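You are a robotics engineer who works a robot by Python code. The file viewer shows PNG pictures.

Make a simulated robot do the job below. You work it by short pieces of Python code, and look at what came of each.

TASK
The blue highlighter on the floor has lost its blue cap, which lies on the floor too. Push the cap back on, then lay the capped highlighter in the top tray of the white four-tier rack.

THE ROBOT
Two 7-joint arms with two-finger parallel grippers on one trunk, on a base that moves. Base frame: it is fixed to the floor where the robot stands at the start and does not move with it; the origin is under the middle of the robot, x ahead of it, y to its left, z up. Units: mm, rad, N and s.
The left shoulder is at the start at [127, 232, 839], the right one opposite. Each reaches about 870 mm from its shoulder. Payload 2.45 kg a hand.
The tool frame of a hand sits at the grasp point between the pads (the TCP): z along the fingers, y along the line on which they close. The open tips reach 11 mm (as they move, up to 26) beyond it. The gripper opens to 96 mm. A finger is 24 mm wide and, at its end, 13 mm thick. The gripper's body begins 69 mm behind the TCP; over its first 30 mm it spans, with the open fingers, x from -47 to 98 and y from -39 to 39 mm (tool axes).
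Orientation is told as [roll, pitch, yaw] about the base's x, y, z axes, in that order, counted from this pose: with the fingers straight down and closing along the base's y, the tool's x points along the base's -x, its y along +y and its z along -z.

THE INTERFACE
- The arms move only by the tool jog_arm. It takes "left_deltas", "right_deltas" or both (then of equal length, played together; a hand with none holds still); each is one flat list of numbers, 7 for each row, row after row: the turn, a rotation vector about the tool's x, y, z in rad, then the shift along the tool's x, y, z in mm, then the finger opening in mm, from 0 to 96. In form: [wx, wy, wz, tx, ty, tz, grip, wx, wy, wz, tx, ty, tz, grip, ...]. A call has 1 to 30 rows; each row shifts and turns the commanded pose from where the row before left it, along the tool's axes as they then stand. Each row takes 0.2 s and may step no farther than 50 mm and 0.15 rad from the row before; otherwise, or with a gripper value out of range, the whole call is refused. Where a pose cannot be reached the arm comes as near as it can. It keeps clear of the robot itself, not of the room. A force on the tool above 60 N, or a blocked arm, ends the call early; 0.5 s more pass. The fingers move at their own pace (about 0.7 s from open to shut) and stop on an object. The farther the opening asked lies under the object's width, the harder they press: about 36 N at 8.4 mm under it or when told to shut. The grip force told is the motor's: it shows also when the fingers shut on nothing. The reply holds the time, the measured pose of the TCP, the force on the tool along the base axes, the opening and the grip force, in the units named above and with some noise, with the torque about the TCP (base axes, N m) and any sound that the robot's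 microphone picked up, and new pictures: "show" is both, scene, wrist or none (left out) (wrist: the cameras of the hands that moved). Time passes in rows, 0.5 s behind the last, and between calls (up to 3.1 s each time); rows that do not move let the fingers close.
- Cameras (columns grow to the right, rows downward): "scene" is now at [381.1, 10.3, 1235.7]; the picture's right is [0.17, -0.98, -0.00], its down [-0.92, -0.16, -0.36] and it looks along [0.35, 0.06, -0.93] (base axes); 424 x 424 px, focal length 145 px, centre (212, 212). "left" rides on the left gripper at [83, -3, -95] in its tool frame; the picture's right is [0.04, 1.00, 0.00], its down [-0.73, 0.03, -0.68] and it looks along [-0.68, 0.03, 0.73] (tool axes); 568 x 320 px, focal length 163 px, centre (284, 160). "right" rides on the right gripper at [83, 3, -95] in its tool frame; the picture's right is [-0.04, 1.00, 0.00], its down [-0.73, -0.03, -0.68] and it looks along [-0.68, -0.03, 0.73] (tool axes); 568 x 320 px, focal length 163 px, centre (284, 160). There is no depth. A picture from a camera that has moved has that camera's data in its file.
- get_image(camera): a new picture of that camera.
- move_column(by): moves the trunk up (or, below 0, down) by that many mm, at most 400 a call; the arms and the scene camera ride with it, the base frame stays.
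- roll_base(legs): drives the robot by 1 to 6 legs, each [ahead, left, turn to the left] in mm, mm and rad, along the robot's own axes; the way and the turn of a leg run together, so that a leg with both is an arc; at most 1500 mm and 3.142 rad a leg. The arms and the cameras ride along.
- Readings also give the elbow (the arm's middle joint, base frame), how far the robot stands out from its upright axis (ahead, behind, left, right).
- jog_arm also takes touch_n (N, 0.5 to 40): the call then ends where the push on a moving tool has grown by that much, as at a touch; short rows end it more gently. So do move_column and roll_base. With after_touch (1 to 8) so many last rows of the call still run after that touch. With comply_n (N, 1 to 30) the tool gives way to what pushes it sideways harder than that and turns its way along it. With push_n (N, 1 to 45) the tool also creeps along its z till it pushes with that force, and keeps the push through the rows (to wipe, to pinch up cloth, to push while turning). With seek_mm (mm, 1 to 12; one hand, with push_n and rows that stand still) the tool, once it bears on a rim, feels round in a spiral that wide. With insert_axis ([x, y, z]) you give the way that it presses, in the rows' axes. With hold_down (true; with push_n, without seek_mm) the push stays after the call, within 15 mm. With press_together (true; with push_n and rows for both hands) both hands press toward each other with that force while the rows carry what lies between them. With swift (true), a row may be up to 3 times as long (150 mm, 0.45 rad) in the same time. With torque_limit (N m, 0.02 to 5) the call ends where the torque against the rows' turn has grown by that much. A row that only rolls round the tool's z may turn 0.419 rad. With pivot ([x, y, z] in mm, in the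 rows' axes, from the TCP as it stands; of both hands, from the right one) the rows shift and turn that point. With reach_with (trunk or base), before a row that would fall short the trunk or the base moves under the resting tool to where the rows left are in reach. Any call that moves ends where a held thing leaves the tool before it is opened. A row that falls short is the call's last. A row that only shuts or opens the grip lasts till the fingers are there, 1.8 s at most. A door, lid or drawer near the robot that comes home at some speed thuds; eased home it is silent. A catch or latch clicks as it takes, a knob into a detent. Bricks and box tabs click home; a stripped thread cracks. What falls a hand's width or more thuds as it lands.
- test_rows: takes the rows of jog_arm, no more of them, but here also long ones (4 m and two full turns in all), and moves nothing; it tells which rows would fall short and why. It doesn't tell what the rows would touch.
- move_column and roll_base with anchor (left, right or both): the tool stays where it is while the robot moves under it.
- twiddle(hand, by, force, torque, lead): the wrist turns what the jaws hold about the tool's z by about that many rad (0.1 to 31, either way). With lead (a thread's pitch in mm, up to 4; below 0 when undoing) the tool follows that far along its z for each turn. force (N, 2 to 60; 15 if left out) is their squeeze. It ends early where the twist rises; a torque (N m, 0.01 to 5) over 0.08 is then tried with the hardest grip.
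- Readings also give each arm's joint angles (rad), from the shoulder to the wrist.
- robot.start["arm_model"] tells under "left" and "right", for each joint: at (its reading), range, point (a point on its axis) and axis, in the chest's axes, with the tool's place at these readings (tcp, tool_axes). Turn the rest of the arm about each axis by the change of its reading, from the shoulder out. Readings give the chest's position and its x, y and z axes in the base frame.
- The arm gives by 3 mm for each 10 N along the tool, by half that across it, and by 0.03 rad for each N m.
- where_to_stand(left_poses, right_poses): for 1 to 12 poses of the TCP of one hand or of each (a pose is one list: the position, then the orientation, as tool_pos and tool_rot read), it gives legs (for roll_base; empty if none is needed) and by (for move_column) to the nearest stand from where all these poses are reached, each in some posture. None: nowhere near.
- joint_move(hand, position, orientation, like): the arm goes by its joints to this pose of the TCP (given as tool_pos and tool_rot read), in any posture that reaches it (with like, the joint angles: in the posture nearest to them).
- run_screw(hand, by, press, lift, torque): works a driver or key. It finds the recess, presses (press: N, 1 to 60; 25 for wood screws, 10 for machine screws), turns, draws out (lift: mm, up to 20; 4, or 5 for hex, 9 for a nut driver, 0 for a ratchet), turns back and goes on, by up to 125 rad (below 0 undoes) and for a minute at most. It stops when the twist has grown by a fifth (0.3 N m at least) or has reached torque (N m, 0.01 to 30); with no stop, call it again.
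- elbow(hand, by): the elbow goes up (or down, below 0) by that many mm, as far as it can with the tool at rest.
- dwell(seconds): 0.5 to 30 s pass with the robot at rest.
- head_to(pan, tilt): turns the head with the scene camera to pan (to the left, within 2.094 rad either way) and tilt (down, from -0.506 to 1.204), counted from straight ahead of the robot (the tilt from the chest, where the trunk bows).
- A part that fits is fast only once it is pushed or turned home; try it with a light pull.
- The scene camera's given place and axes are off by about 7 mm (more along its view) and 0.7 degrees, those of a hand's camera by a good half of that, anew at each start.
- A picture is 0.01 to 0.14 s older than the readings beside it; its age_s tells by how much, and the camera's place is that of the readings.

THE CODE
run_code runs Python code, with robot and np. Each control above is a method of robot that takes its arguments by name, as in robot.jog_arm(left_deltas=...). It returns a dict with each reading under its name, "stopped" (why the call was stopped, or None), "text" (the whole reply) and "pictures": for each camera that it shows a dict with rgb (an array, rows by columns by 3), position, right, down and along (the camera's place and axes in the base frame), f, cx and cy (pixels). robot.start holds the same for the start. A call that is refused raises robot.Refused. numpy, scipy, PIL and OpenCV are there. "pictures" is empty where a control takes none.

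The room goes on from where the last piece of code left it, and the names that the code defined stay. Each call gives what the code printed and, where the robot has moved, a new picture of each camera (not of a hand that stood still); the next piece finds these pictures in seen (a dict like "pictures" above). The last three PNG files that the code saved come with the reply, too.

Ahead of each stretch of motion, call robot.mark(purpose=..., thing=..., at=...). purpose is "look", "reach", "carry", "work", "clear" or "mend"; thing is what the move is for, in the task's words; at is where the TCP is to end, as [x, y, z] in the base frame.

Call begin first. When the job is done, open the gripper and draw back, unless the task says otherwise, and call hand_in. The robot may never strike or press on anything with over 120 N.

Request:
begin()

```text
The code runs in /workdir/runs/start0.
time_s: 0.0
left_tool_pos: [544.7, 292.8, 317.4]
left_tool_rot: [0.001, 0.001, 0.0]
left_wrist_force: [-0.5, 0.0, 0.7]
left_moment: [0.03, 0.01, 0.05]
left_gripper_width: 96.0
left_grip_force: 0.1
left_joint angles: [0.75, 0.213, -0.066, 1.522, 0.223, -1.702, 0.054]
left_elbow: [223.5, 304.3, 515.6]
right_tool_pos: [485.1, -188.0, 321.3]
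right_tool_rot: [-0.001, 0.001, 0.0]
right_wrist_force: [-0.8, 0.5, 0.8]
right_moment: [-0.01, 0.02, 0.0]
right_gripper_width: 95.9
right_grip_force: 0.0
right_joint angles: [0.881, 0.562, -0.819, 1.745, 0.616, -1.56, 0.775]
right_elbow: [243.1, -399.0, 558.4]
trunk travel left (down, up): [-16.0, 551.0]
robot x, y, heading: [-2.8, 0.3, -0.002]
stands out: [591.0, 275.0, 362.0, 478.0]
chest position: [115.4, -0.1, 846.8]
chest axes: [[0.8487, 0.0, -0.5288], [0.0, 1.0, 0.0], [0.5288, 0.0, 0.8487]]
head pan, tilt: [0.175, 1.201]
at 0 s; pictures: scene, right, left
```

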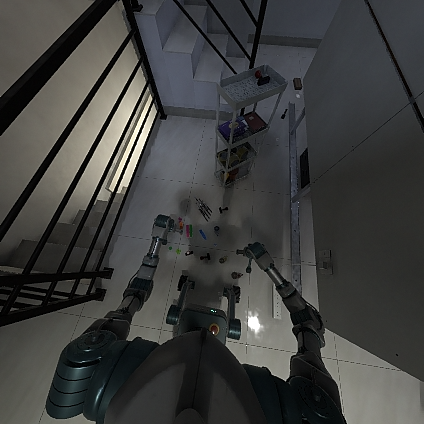

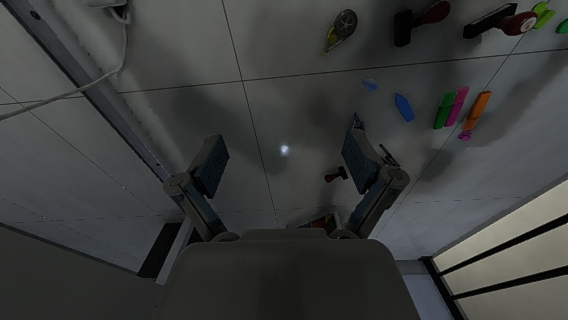

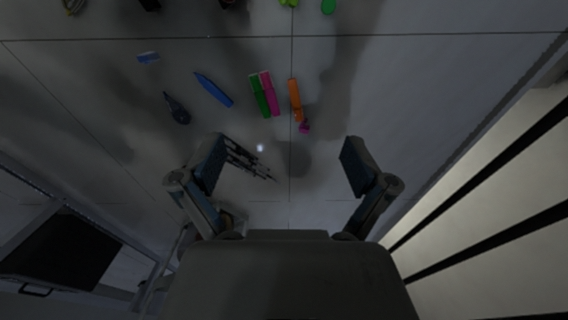

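```python
from PIL import Image
import cv2, json
st=robot.start
print(st.keys())
print(st['arm_model'])
P=st['pictures']
for k,p in P.items():
    print(k,{a:(b if a!='rgb' else b.shape) for a,b in p.items()})
def crop(p,box,scale,name,gain=1.0,gamma=1.0):
    im=p['rgb'] if isinstance(p,dict) else p
    x0,y0,x1,y1=box
    c=im[y0:y1,x0:x1].astype(np.float32)/255
    c=np.clip(c*gain,0,1)**gamma
    c=cv2.resize(c,None,fx=scale,fy=scale,interpolation=cv2.INTER_CUBIC)
    Image.fromarray((np.clip(c,0,1)*255).astype(np.uint8)).save(name)
crop(P['scene'],(150,170,280,300),7,'a.png',1.6)
crop(P['left'],(110,30,340,190),4,'b.png',2)
crop(P['right'],(310,0,568,190),4,'c.png',2)
```

```text
dict_keys(['stopped', 'text', 'time_s', 'left_tool_pos', 'left_tool_rot', 'left_wrist_force', 'left_moment', 'left_gripper_width', 'left_grip_force', 'left_joint angles', 'left_elbow', 'right_tool_pos', 'right_tool_rot', 'right_wrist_force', 'right_moment', 'right_gripper_width', 'right_grip_force', 'right_joint angles', 'right_elbow', 'trunk travel left (down, up)', 'robot x, y, heading', 'stands out', 'chest position', 'chest axes', 'head pan, tilt', 'pictures', 'arm_model'])
{'left': {'at': [0.74962, 0.2138, -0.06562, 1.5221, 0.22393, -1.70239, 0.05428], 'range': [[-1.15192, 2.96706], [-0.40143, 2.56563], [-2.56563, 2.56563], [0.03491, 2.51327], [-2.86234, 2.86234], [-2.00713, 2.00713], [-3.00197, 3.00197]], 'point': [[14.5, 161.4, -1.1], [14.5, 232.4, -1.1], [83.5, 254.2, -74.3], [266.9, 303.2, -224.6], [364.0, 304.3, -182.4], [529.3, 292.8, -44.8], [558.6, 292.8, -91.3]], 'axis': [[0.0, -1.0, 0.0], [0.7277, 0.0, 0.6859], [-0.6703, -0.2121, 0.7111], [0.0974, -0.9751, -0.199], [-0.7674, 0.0537, -0.6389], [-0.0458, -0.9985, -0.029], [-0.5333, -0.0001, 0.8459]], 'slides': [False, False, False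, False, False, False, False], 'tcp': [639.5, 292.8, -219.6], 'tool_axes': [[-0.8459, -0.0002, -0.5333], [-0.0002, 1.0, 0.0], [0.5333, 0.0001, -0.8459]]}, 'right': {'at': [0.88052, 0.56252, -0.81804, 1.74446, 0.61662, -1.56102, 0.77545], 'range': [[-1.15192, 2.96706], [-0.40143, 2.56563], [-2.56563, 2.56563], [0.03491, 2.51327], [-2.86234, 2.86234], [-2.00713, 2.00713], [-3.00197, 3.00197]], 'point': [[14.5, -161.4, -1.1], [14.5, -232.4, -1.1], [82.0, -287.3, -56.1], [261.8, -396.6, -175.9], [347.1, -338.4, -152.7], [478.3, -187.6, -72.5], [507.7, -187.6, -119.1]], 'axis': [[0.0, -1.0, 0.0], [-0.6319, 0.0, -0.7751], [0.6556, -0.5334, -0.5345], [0.1785, -0.5783, 0.796], [0.6094, 0.7002, 0.372], [0.5924, -0.7139, 0.3733], [0.533, -0.0002, -0.8461]], 'slides': [False, False, False, False, False, False, False], 'tcp': [588.5, -187.6, -247.3], 'tool_axes': [[-0.8461, -0.0003, -0.533], [-0.0002, 1.0, -0.0004], [0.533, -0.0002, -0.8461]]}}
scene {'position': array([ 381.1,   10.3, 1235.7]), 'right': array([ 0.1741, -0.9847, -0.0011]), 'down': array([-0.9201, -0.1623, -0.3566]), 'along': array([ 0.351 ,  0.0631, -0.9343]), 'f': 144.7, 'cx': 212.0, 'cy': 212.0, 'age_s': 0.108, 'rgb': (424, 424, 3)}
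right {'position': array([ 403.6, -184.2,  417.4]), 'right': array([ 0.0394,  0.9992, -0.0019]), 'down': array([ 0.7346, -0.0276,  0.678 ]), 'along': array([ 0.6774, -0.0282, -0.7351]), 'f': 162.9, 'cx': 284.0, 'cy': 160.0, 'age_s': 0.108, 'rgb': (320, 568, 3)}
left {'position': array([460.9, 288.9, 413.1]), 'right': array([-4.190e-02,  9.991e-01, -3.000e-04]), 'down': array([0.7346, 0.031 , 0.6777]), 'along': array([ 0.6772,  0.0282, -0.7353]), 'f': 162.9, 'cx': 284.0, 'cy': 160.0, 'age_s': 0.09, 'rgb': (320, 568, 3)}
at 0 s; pictures: a.png, b.png, c.png
```

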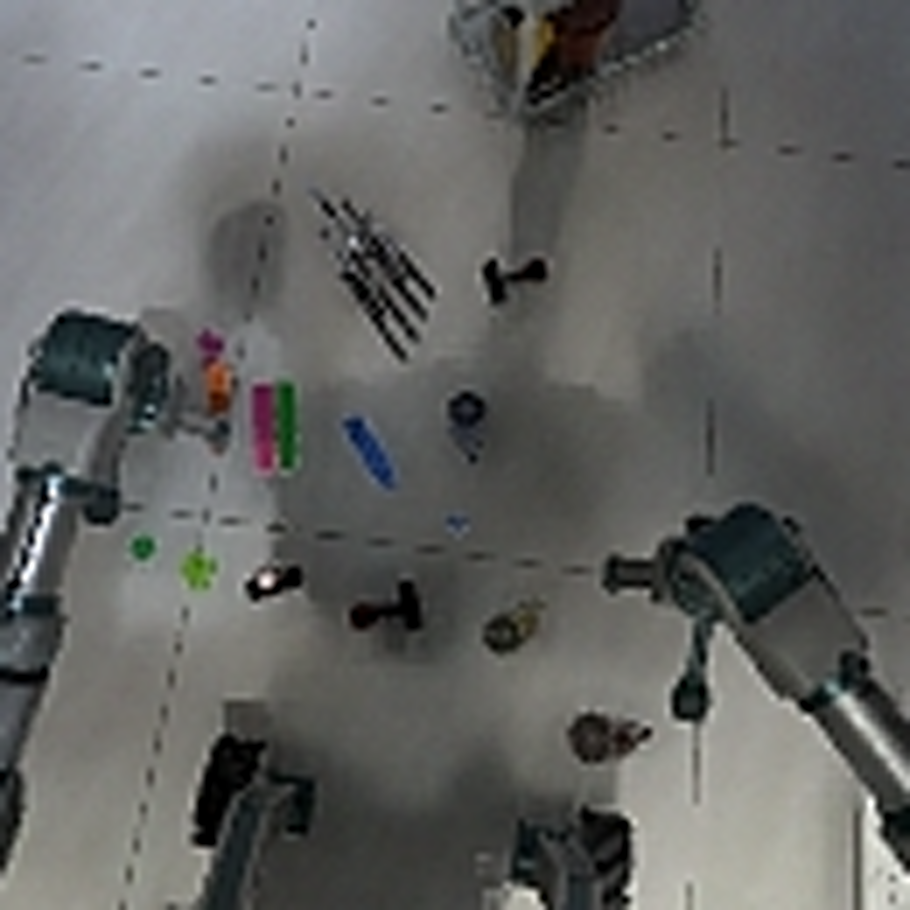

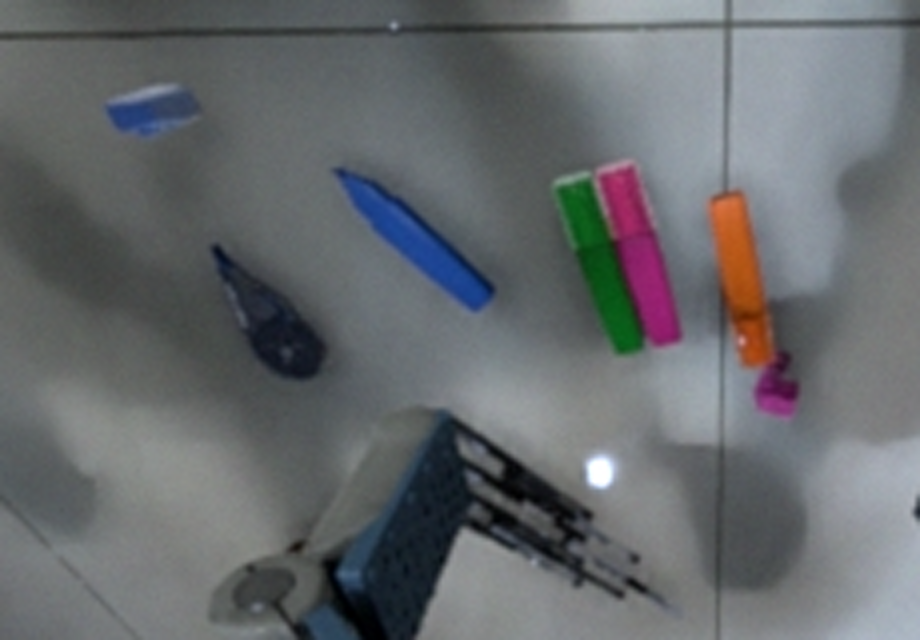

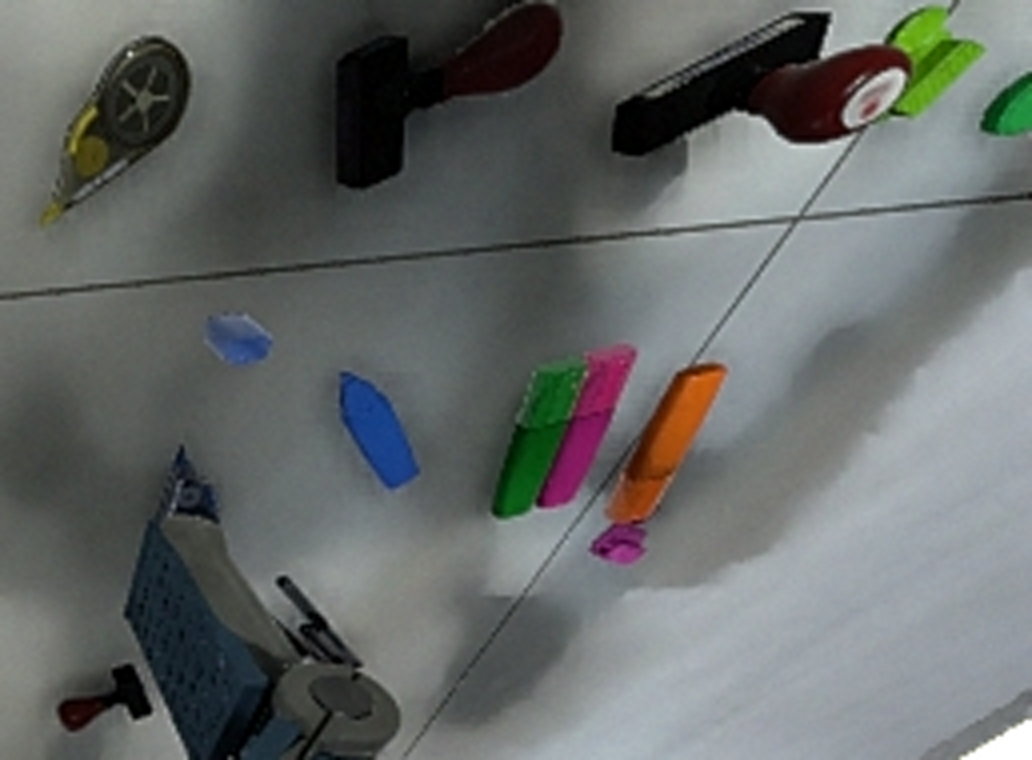

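```python
def avg(cam,n=8):
    ims=[]
    for i in range(n):
        r=robot.get_image(camera=cam); p=r['pictures'][cam]; ims.append(p['rgb'].astype(np.float32))
    q=dict(p); q['rgb']=np.mean(ims,0); q['r']=r
    return q
def ray(p,u,v):
    d=np.array(p['along'])+np.array(p['right'])*(u-p['cx'])/p['f']+np.array(p['down'])*(v-p['cy'])/p['f']
    return np.array(p['position'],float),d/np.linalg.norm(d)
def onz(p,u,v,z=0):
    o,d=ray(p,u,v); return o+d*(z-o[2])/d[2]
def proj(p,X):
    d=np.array(X,float)-p['position']
    return np.stack([p['cx']+p['f']*(d@p['right'])/(d@p['along']),p['cy']+p['f']*(d@p['down'])/(d@p['along'])],-1)
def tri(*obs):
    A=np.zeros((3,3));b=np.zeros(3);R=[]
    for p,u,v in obs:
        o,d=ray(p,u,v);M=np.eye(3)-np.outer(d,d);A+=M;b+=M@o;R.append((o,M))
    X=np.linalg.solve(A,b)
    return X,[round(float(np.linalg.norm(M@(X-o))),1) for o,M in R]
np.set_printoptions(precision=3,suppress=True)
L0=avg('left');R0=avg('right');S0=avg('scene')
print(L0['r']['text'])
crop(L0,(125,40,175,80),20,'a.png',2.2)
crop(R0,(345,65,395,105),20,'b.png',2.2)
crop(S0,(205,55,305,195),7,'c.png',2)
```

```text
taken
at 0 s; pictures: a.png, b.png, c.png
```

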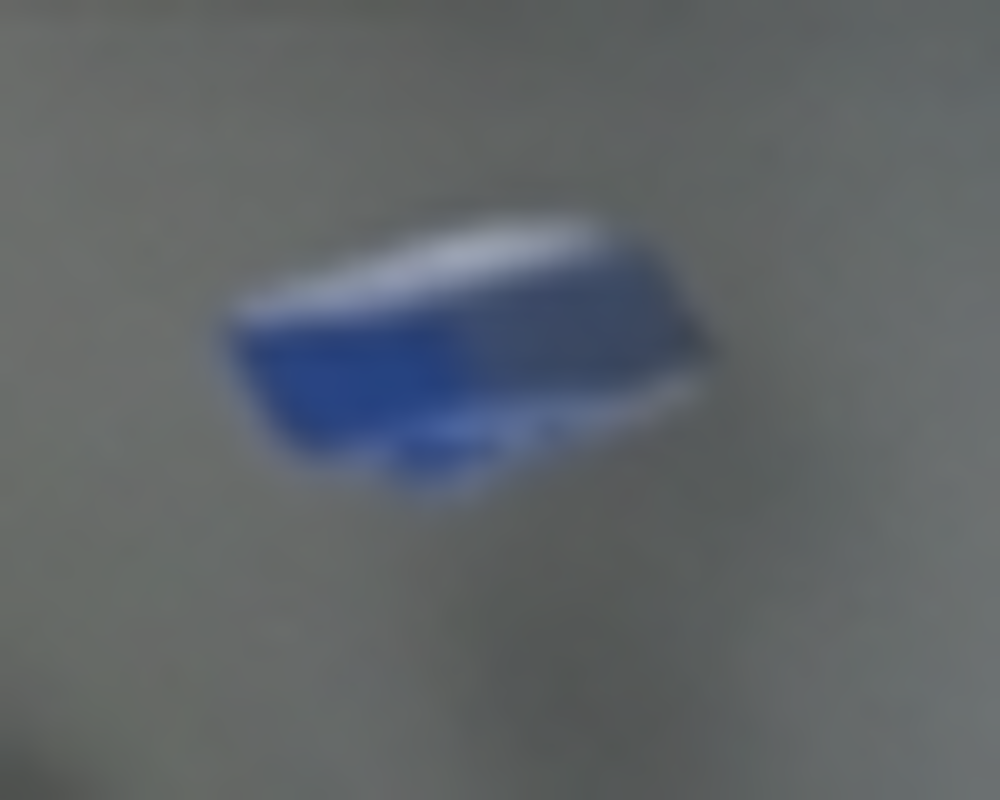

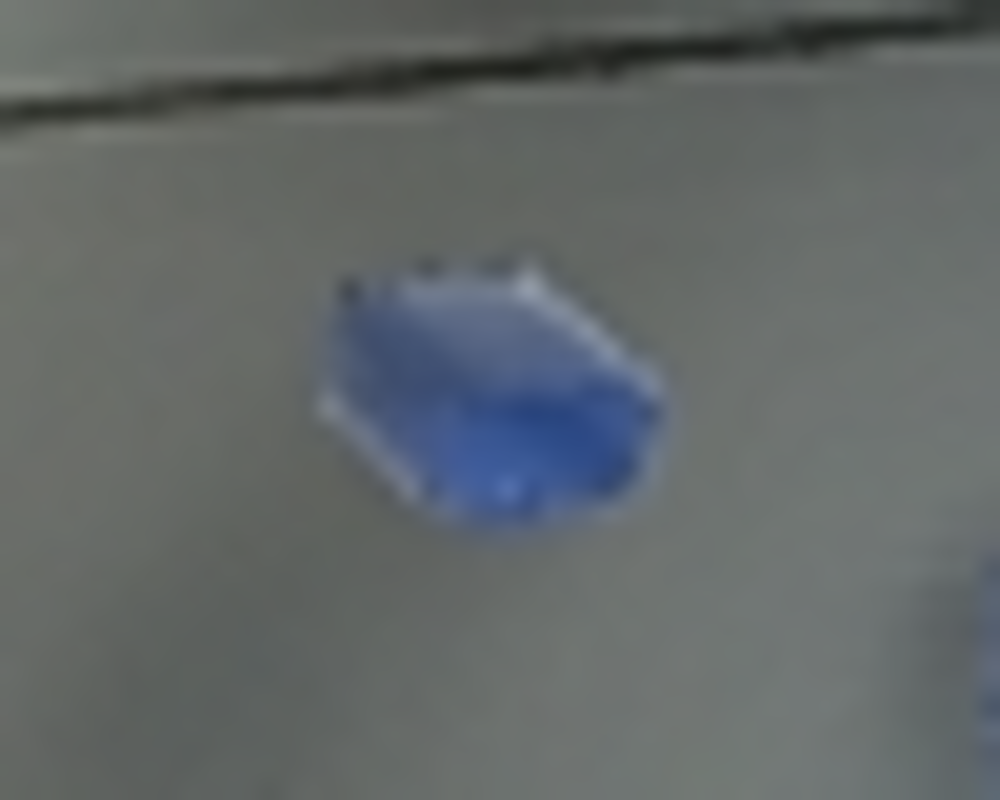

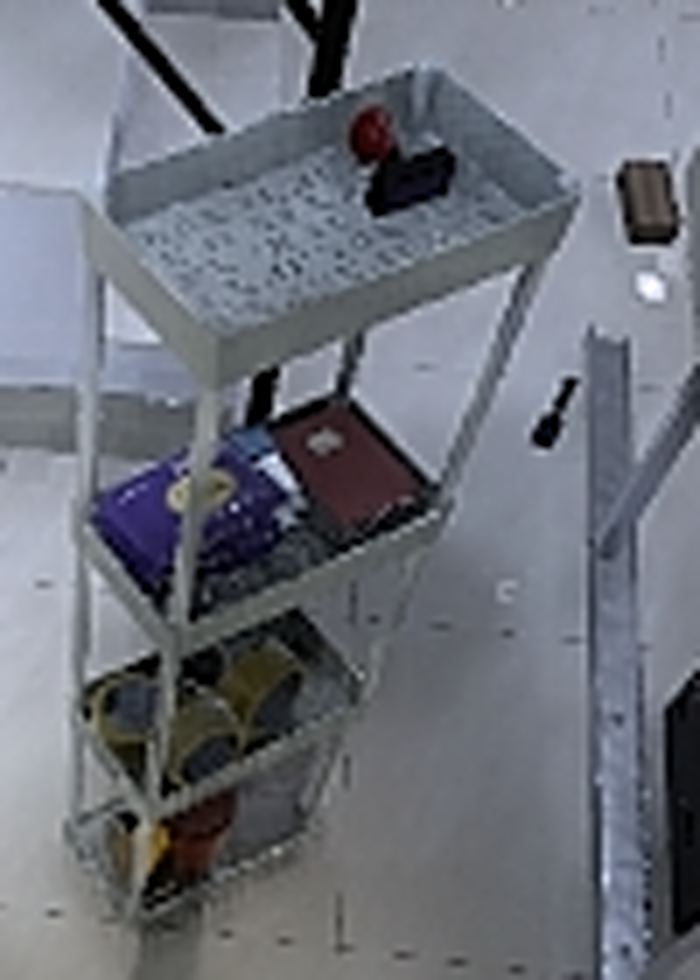

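```python
def ortho(p,xr,yr,z,s=5,gain=2.0,grid=20):
    # image: up = +x, left = +y
    xs=np.arange(xr[1],xr[0],-1/s); ys=np.arange(yr[1],yr[0],-1/s)
    Y,X=np.meshgrid(ys,xs)
    uv=proj(p,np.stack([X,Y,np.full_like(X,z)],-1)).astype(np.float32)-0.5
    im=cv2.remap(p['rgb'].astype(np.float32),uv[...,0],uv[...,1],cv2.INTER_CUBIC)
    im=np.ascontiguousarray(np.clip(im*gain,0,255).astype(np.uint8))
    for x in range(int(np.ceil(xr[0]/grid))*grid,int(xr[1])+1,grid):
        r=int((xr[1]-x)*s); cv2.line(im,(0,r),(12,r),(255,255,0),1); cv2.putText(im,str(x),(14,r+4),0,0.4,(255,255,0),1)
        for y in range(int(np.ceil(yr[0]/grid))*grid,int(yr[1])+1,grid):
            cv2.circle(im,(int((yr[1]-y)*s),r),1,(255,255,0),-1)
    for y in range(int(np.ceil(yr[0]/grid))*grid,int(yr[1])+1,grid):
        c=int((yr[1]-y)*s); cv2.line(im,(c,0),(c,12),(255,255,0),1); cv2.putText(im,str(y),(c-10,24),0,0.4,(255,255,0),1)
    return im
def save(im,n): Image.fromarray(im).save(n)
save(ortho(L0,(460,700),(20,260),8,4),'a.png')
save(ortho(R0,(460,700),(20,260),8,4),'b.png')
save(ortho(S0,(300,1000),(-300,400),8,1.4,1.6,100),'c.png')
print(tri((L0,110+335/4,30+171/4),(R0,310+342/4,373/4)))
print(tri((L0,110+486/4,30+300/4),(R0,310+404/4,482/4)))
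print(tri((L0,110+153/4,30+110/4),(R0,310+238/4,339/4)))
print(tri((L0,110+728/4,30+23/4),(R0,310+800/4,217/4)))
```

```text
(array([571.643,  87.953,   4.16 ]), [3.5, 3.5])
(array([646.162, 161.021,   7.125]), [1.1, 1.1])
(array([543.039,   9.567,  18.137]), [2.8, 2.8])
(array([496.889, 306.952,  -3.062]), [2.2, 2.2])
at 0 s; pictures: a.png, b.png, c.png
```

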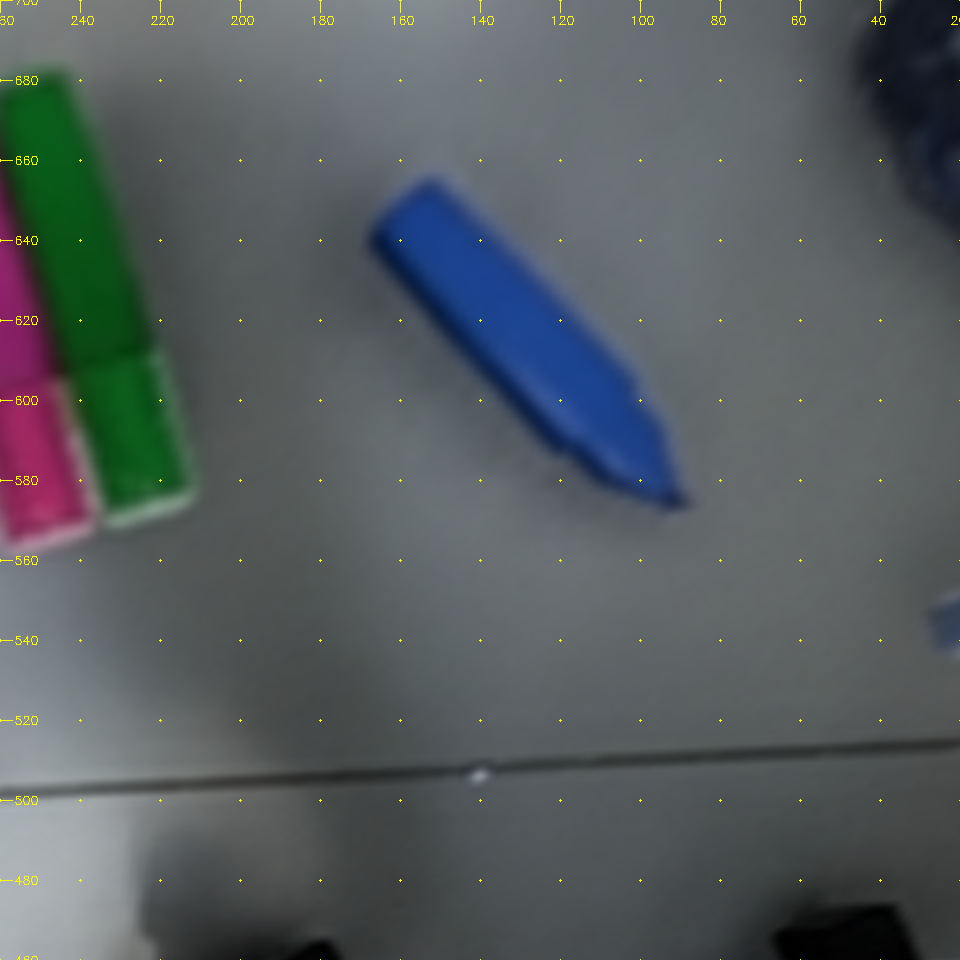

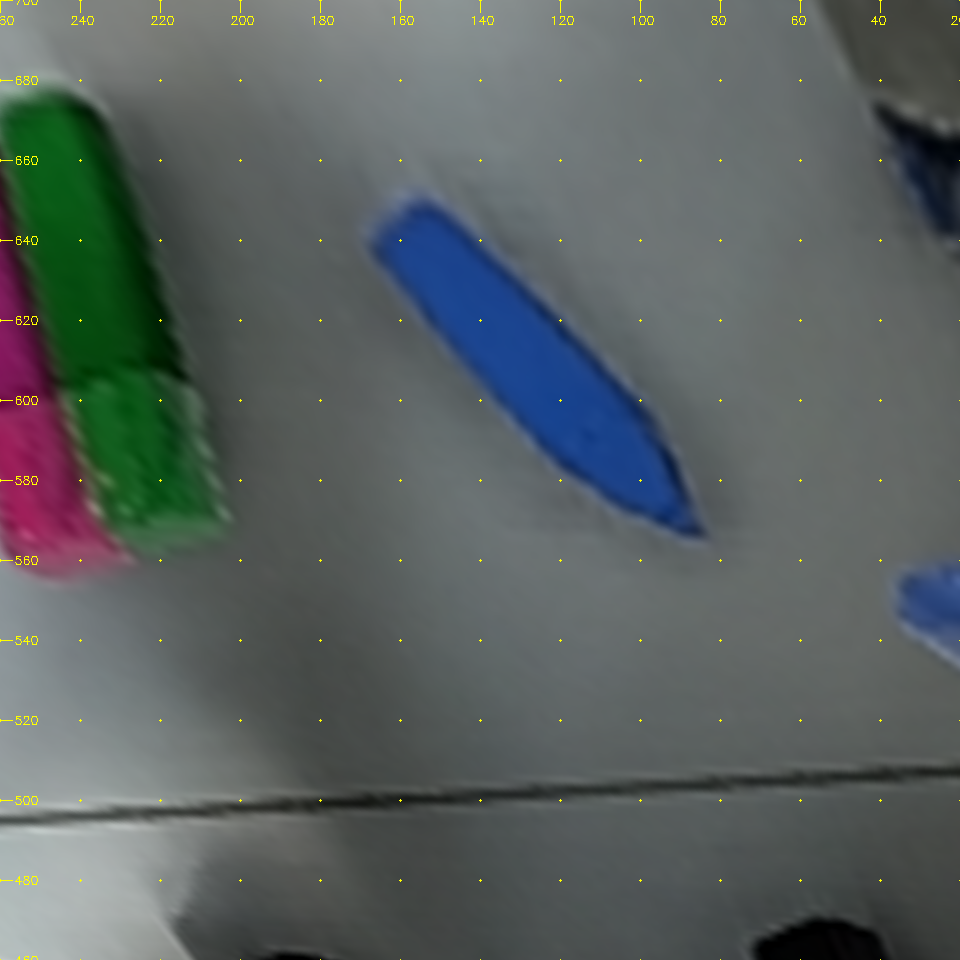

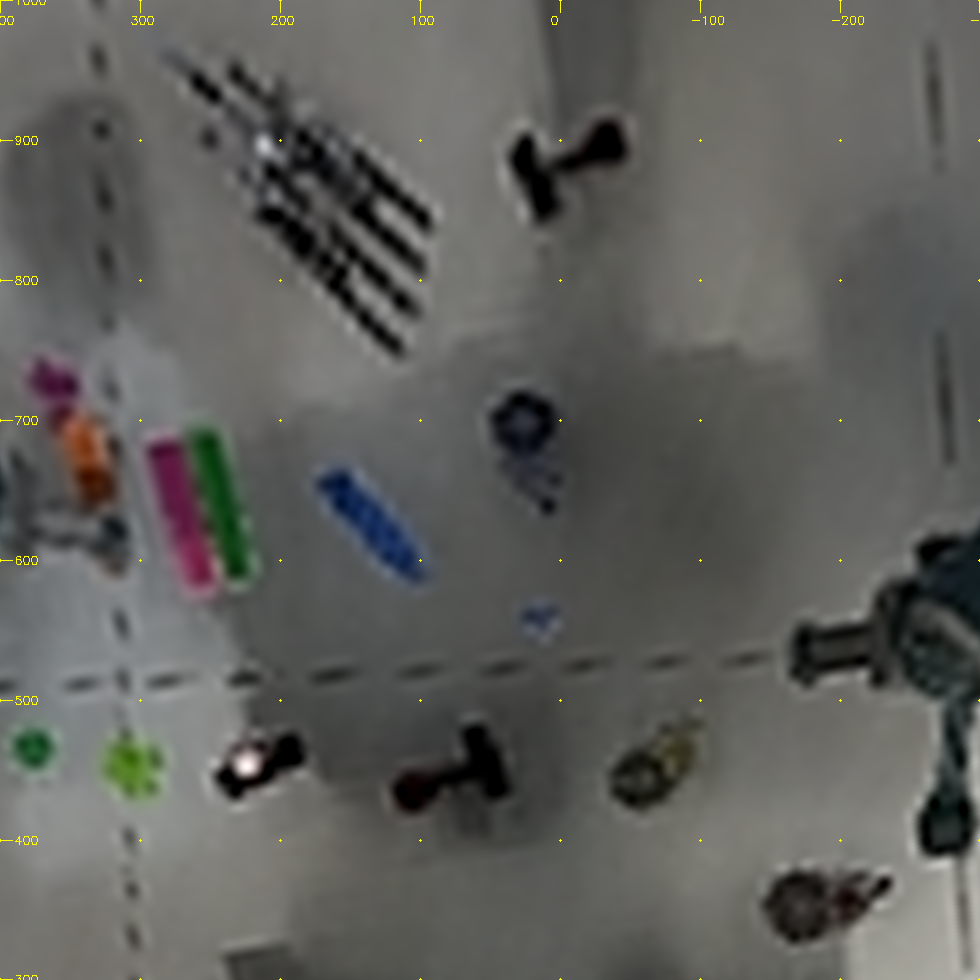

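```python
save(np.hstack([ortho(L0,(490,590),(-50,60),0,6,2.2,10*2),ortho(R0,(490,590),(-50,60),0,6,2.2,20)]),'a.png')
save(np.hstack([ortho(L0,(490,590),(-50,60),35,6,2.2,20),ortho(R0,(490,590),(-50,60),35,6,2.2,20)]),'b.png')
crop(S0,(205,234,227,256),35,'c.png',2)
```

```text
at 0 s; pictures: a.png, b.png, c.png
```

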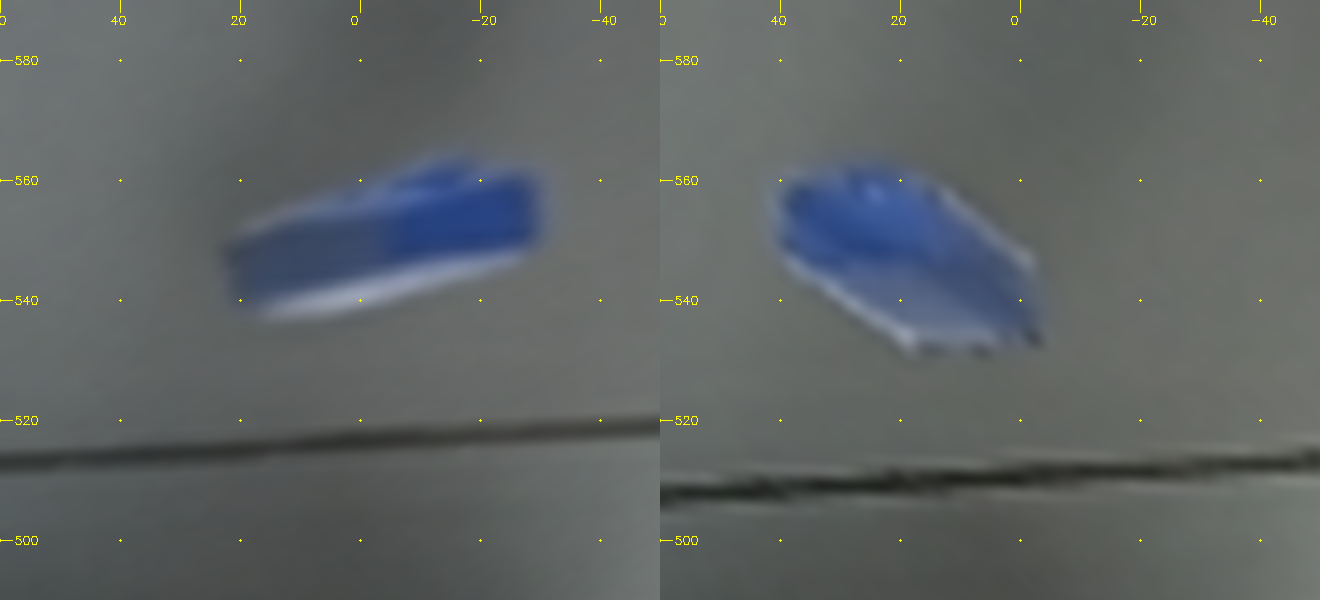

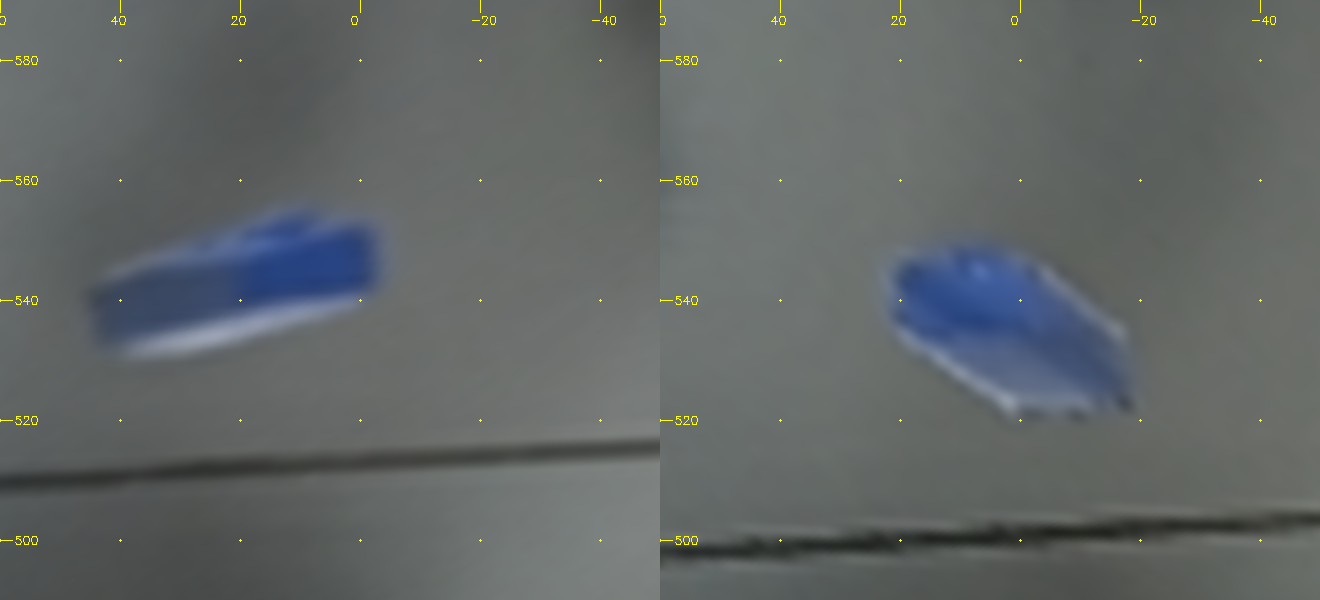

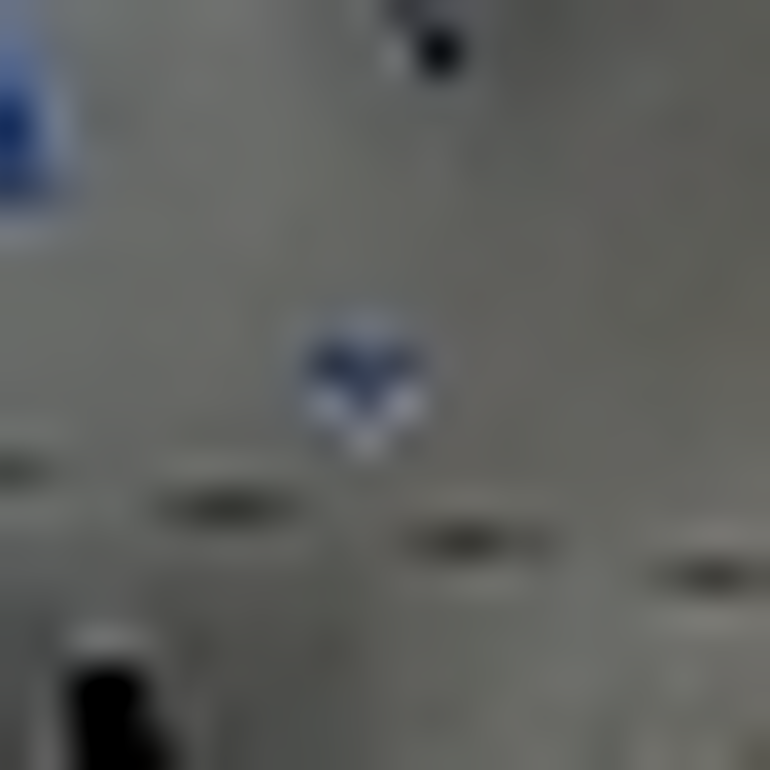

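```python
from scipy.spatial.transform import Rotation as Rot, Slerp
R00=np.diag([-1.,1,-1])
def RM(rpy): return Rot.from_euler('xyz',rpy).as_matrix()@R00
def RPY(R): return Rot.from_matrix(R@R00.T).as_euler('xyz')
def pose(r,h): return np.array(r[h+'_tool_pos'],float),RM(r[h+'_tool_rot'])
def rows_from(p0,R0_,poses,grips):
    out=[];p=p0;R=R0_
    for (p1,R1),g in zip(poses,grips):
        out+=list(Rot.from_matrix(R.T@R1).as_rotvec())+list(R.T@(p1-p))+[float(g)]
        p,R=p1,R1
    return [float(x) for x in out]
pl,Rl=pose(st,'left');pr,Rr=pose(st,'right')
print(robot.test_rows(left_deltas=rows_from(pl,Rl,[(np.array([622,138,120.]),RM([0,0,0.77])),(np.array([622,138,15.]),RM([0,0,0.77]))],[60,60]))['text'])
print(robot.test_rows(right_deltas=rows_from(pr,Rr,[(np.array([542,10,120.]),RM([0,0,0])),(np.array([542,10,35.]),RM([0,0,0]))],[60,60]))['text'])
print(robot.where_to_stand(left_poses=[[622,138,15,0,0,0.77]],right_poses=[[542,10,35,0,0,0]])['text'])
print(robot.where_to_stand(left_poses=[[622,138,15,0,0,0.77]])['text'])
print(robot.where_to_stand(right_poses=[[542,10,35,0,0,0]])['text'])
save(ortho(S0,(-100,1300),(-700,700),0,0.7,1.8,100),'a.png')
crop(S0,(150,245,270,350),9,'b.png',2,0.8)
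```

```text
left hand would fall short: row 1, 2 (row 1: the arm is stretched; short by 66.0 mm and 0.192 rad; no clear posture reaches the last pose from here; with reach_with the robot looks for a place from which the rows are in reach)
right hand would fall short: row 1, 2 (row 1: the arm is stretched; short by 46.0 mm and 0.0 rad; no clear posture reaches the last pose from here; it does with the base 318.0 mm ahead and 318.0 to the left; with reach_with the robot looks for a place from which the rows are in reach)
legs: None
by: None
legs: [[525.0, -150.0, 0.0]]
by: 0.0
legs: [[225.0, 150.0, 0.0], [0.0, 0.0, 0.524]]
by: 0.0
at 0 s; pictures: scene, a.png, b.png
```

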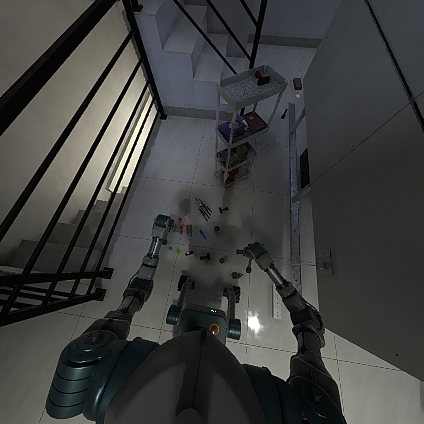

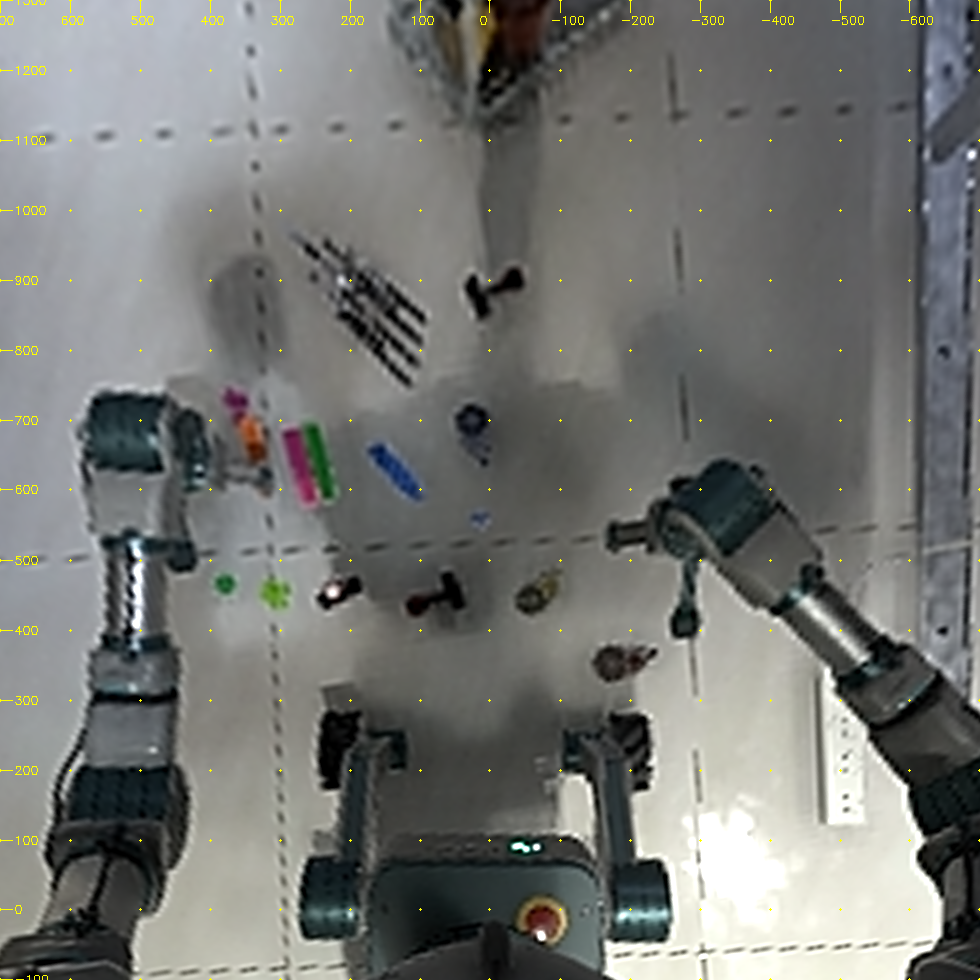

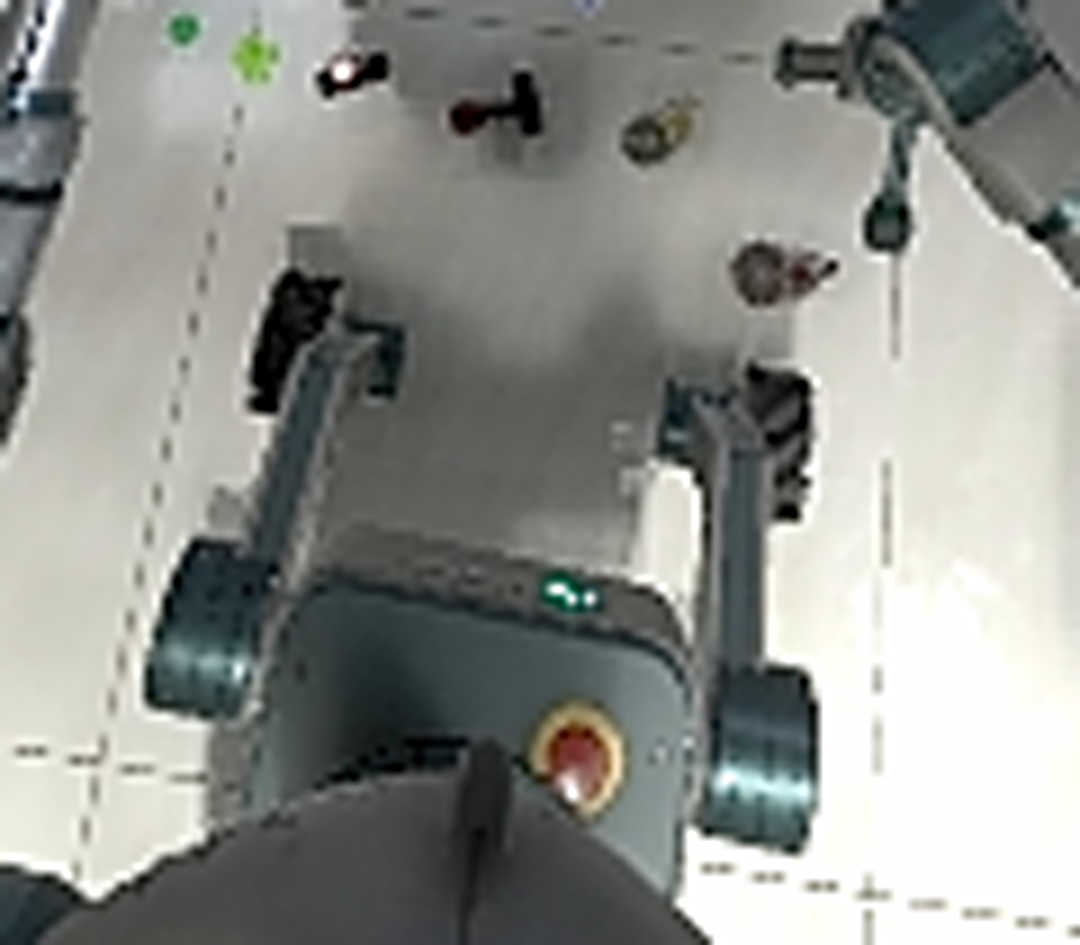

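```python
save(ortho(S0,(-900,1700),(-1100,1300),0,0.42,1.6,200),'a.png')
crop(S0,(0,0,424,424),2.6,'b.png',1.5,0.75)
a=np.vstack([L0['rgb'],R0['rgb']])
crop(a,(0,0,568,640),2,'c.png',1.8,0.75)
```

```text
at 0 s; pictures: a.png, b.png, c.png
```

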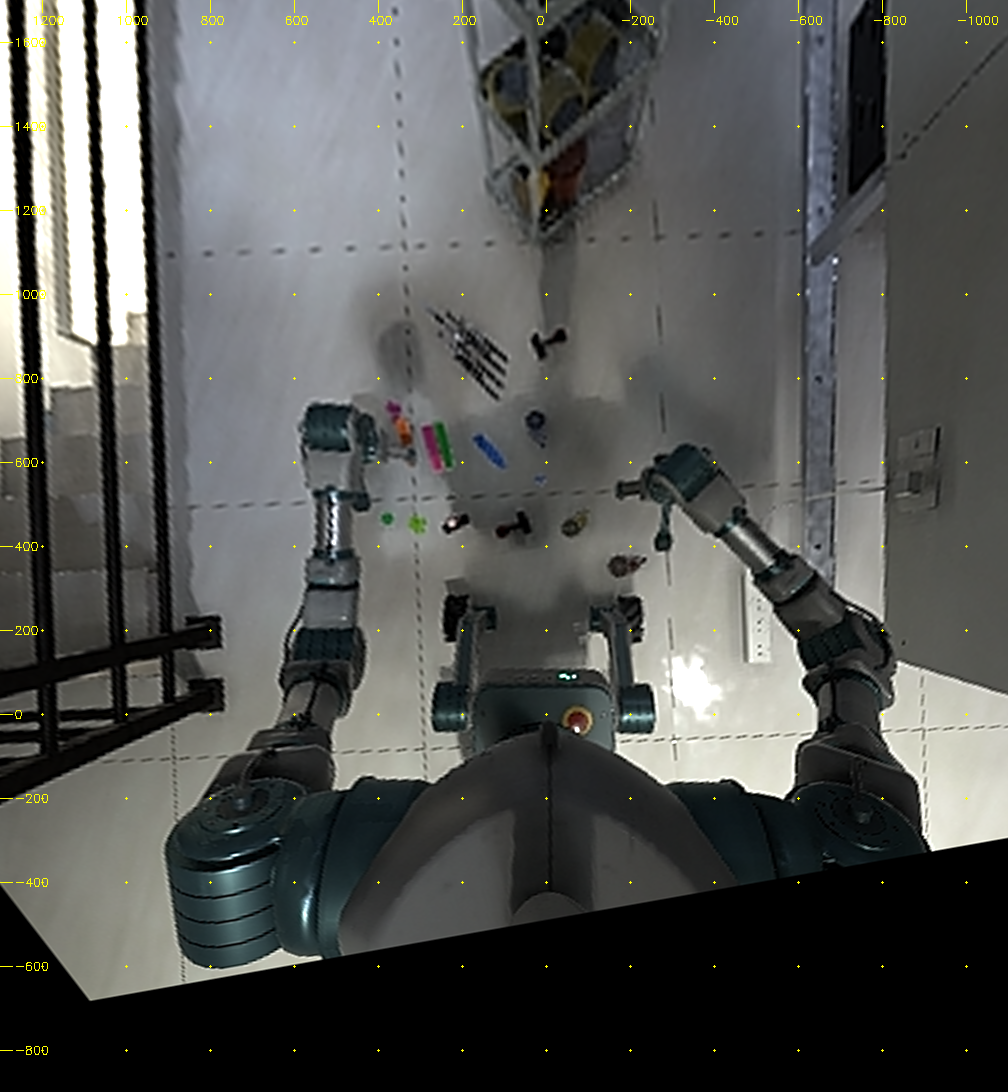

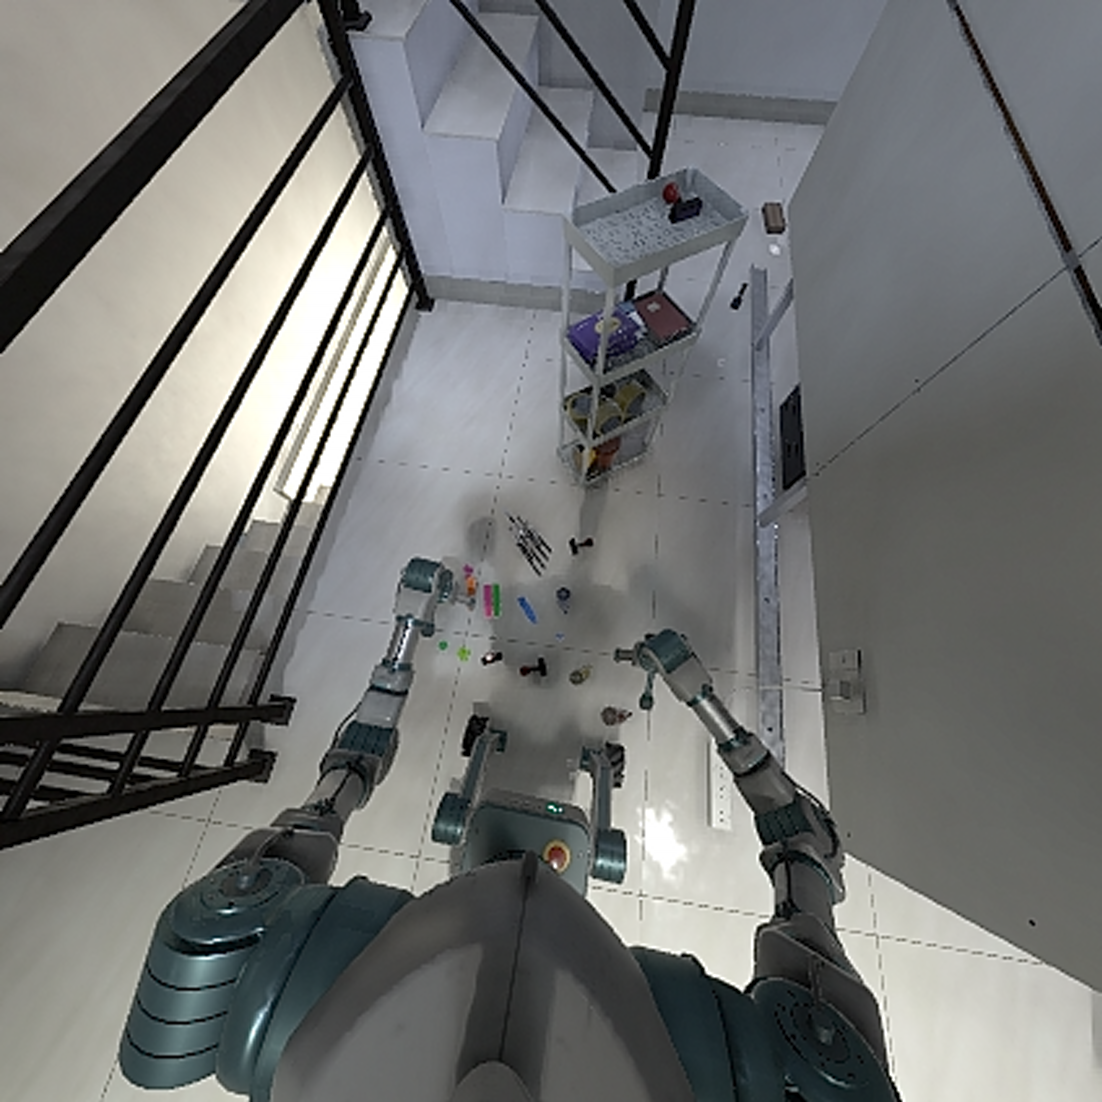

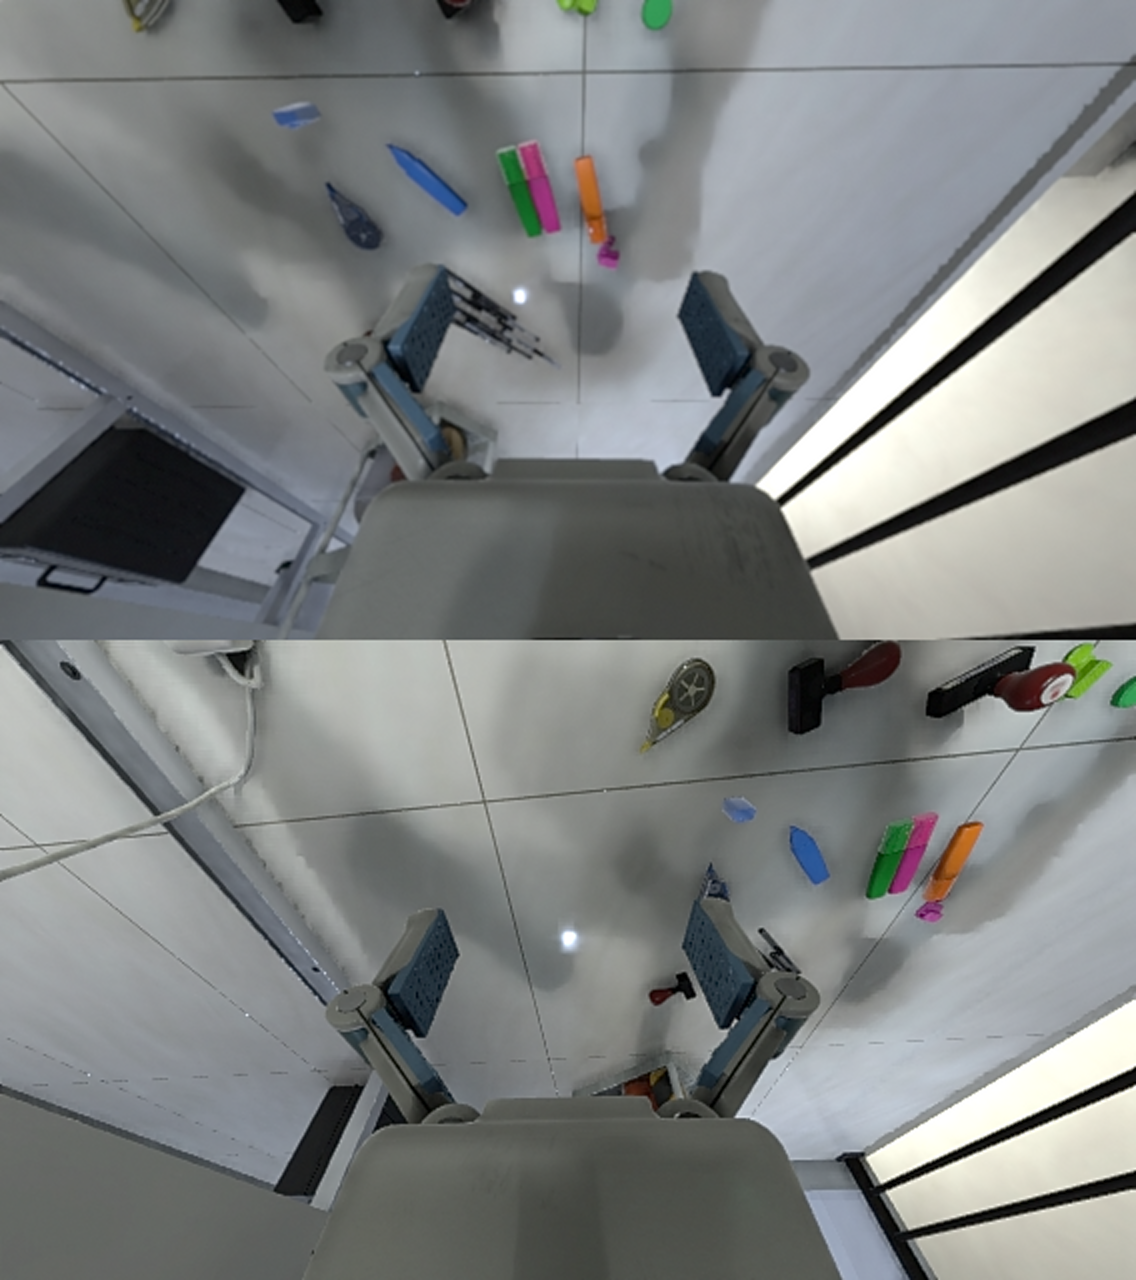

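```python
crop(R0,(280,195,360,235),12,'a.png',2.2,0.8)
crop(S0,(208,150,263,195),18,'b.png',2.2,0.8)
save(ortho(R0,(360,620),(-140,420),0,2,2,20*2),'c.png')
for z in (700,750,800,850):
    C=[onz(S0,205+a/7,55+b/7,z) for a,b in [(215,343),(85,190),(425,65),(580,190)]]
    print(z,np.round(C).tolist(),[round(np.linalg.norm(C[i]-C[i-1])) for i in range(4)])
```

```text
700 [[1236.0, 29.0, 700.0], [1413.0, 162.0, 700.0], [1653.0, -118.0, 700.0], [1486.0, -258.0, 700.0]] [380, 221, 369, 218]
750 [[1156.0, 27.0, 750.0], [1316.0, 148.0, 750.0], [1534.0, -106.0, 750.0], [1383.0, -233.0, 750.0]] [345, 201, 334, 197]
800 [[1076.0, 25.0, 800.0], [1220.0, 134.0, 800.0], [1416.0, -94.0, 800.0], [1280.0, -208.0, 800.0]] [309, 180, 300, 177]
850 [[996.0, 23.0, 850.0], [1124.0, 119.0, 850.0], [1297.0, -82.0, 850.0], [1177.0, -183.0, 850.0]] [274, 159, 266, 157]
at 0 s; pictures: a.png, b.png, c.png
```

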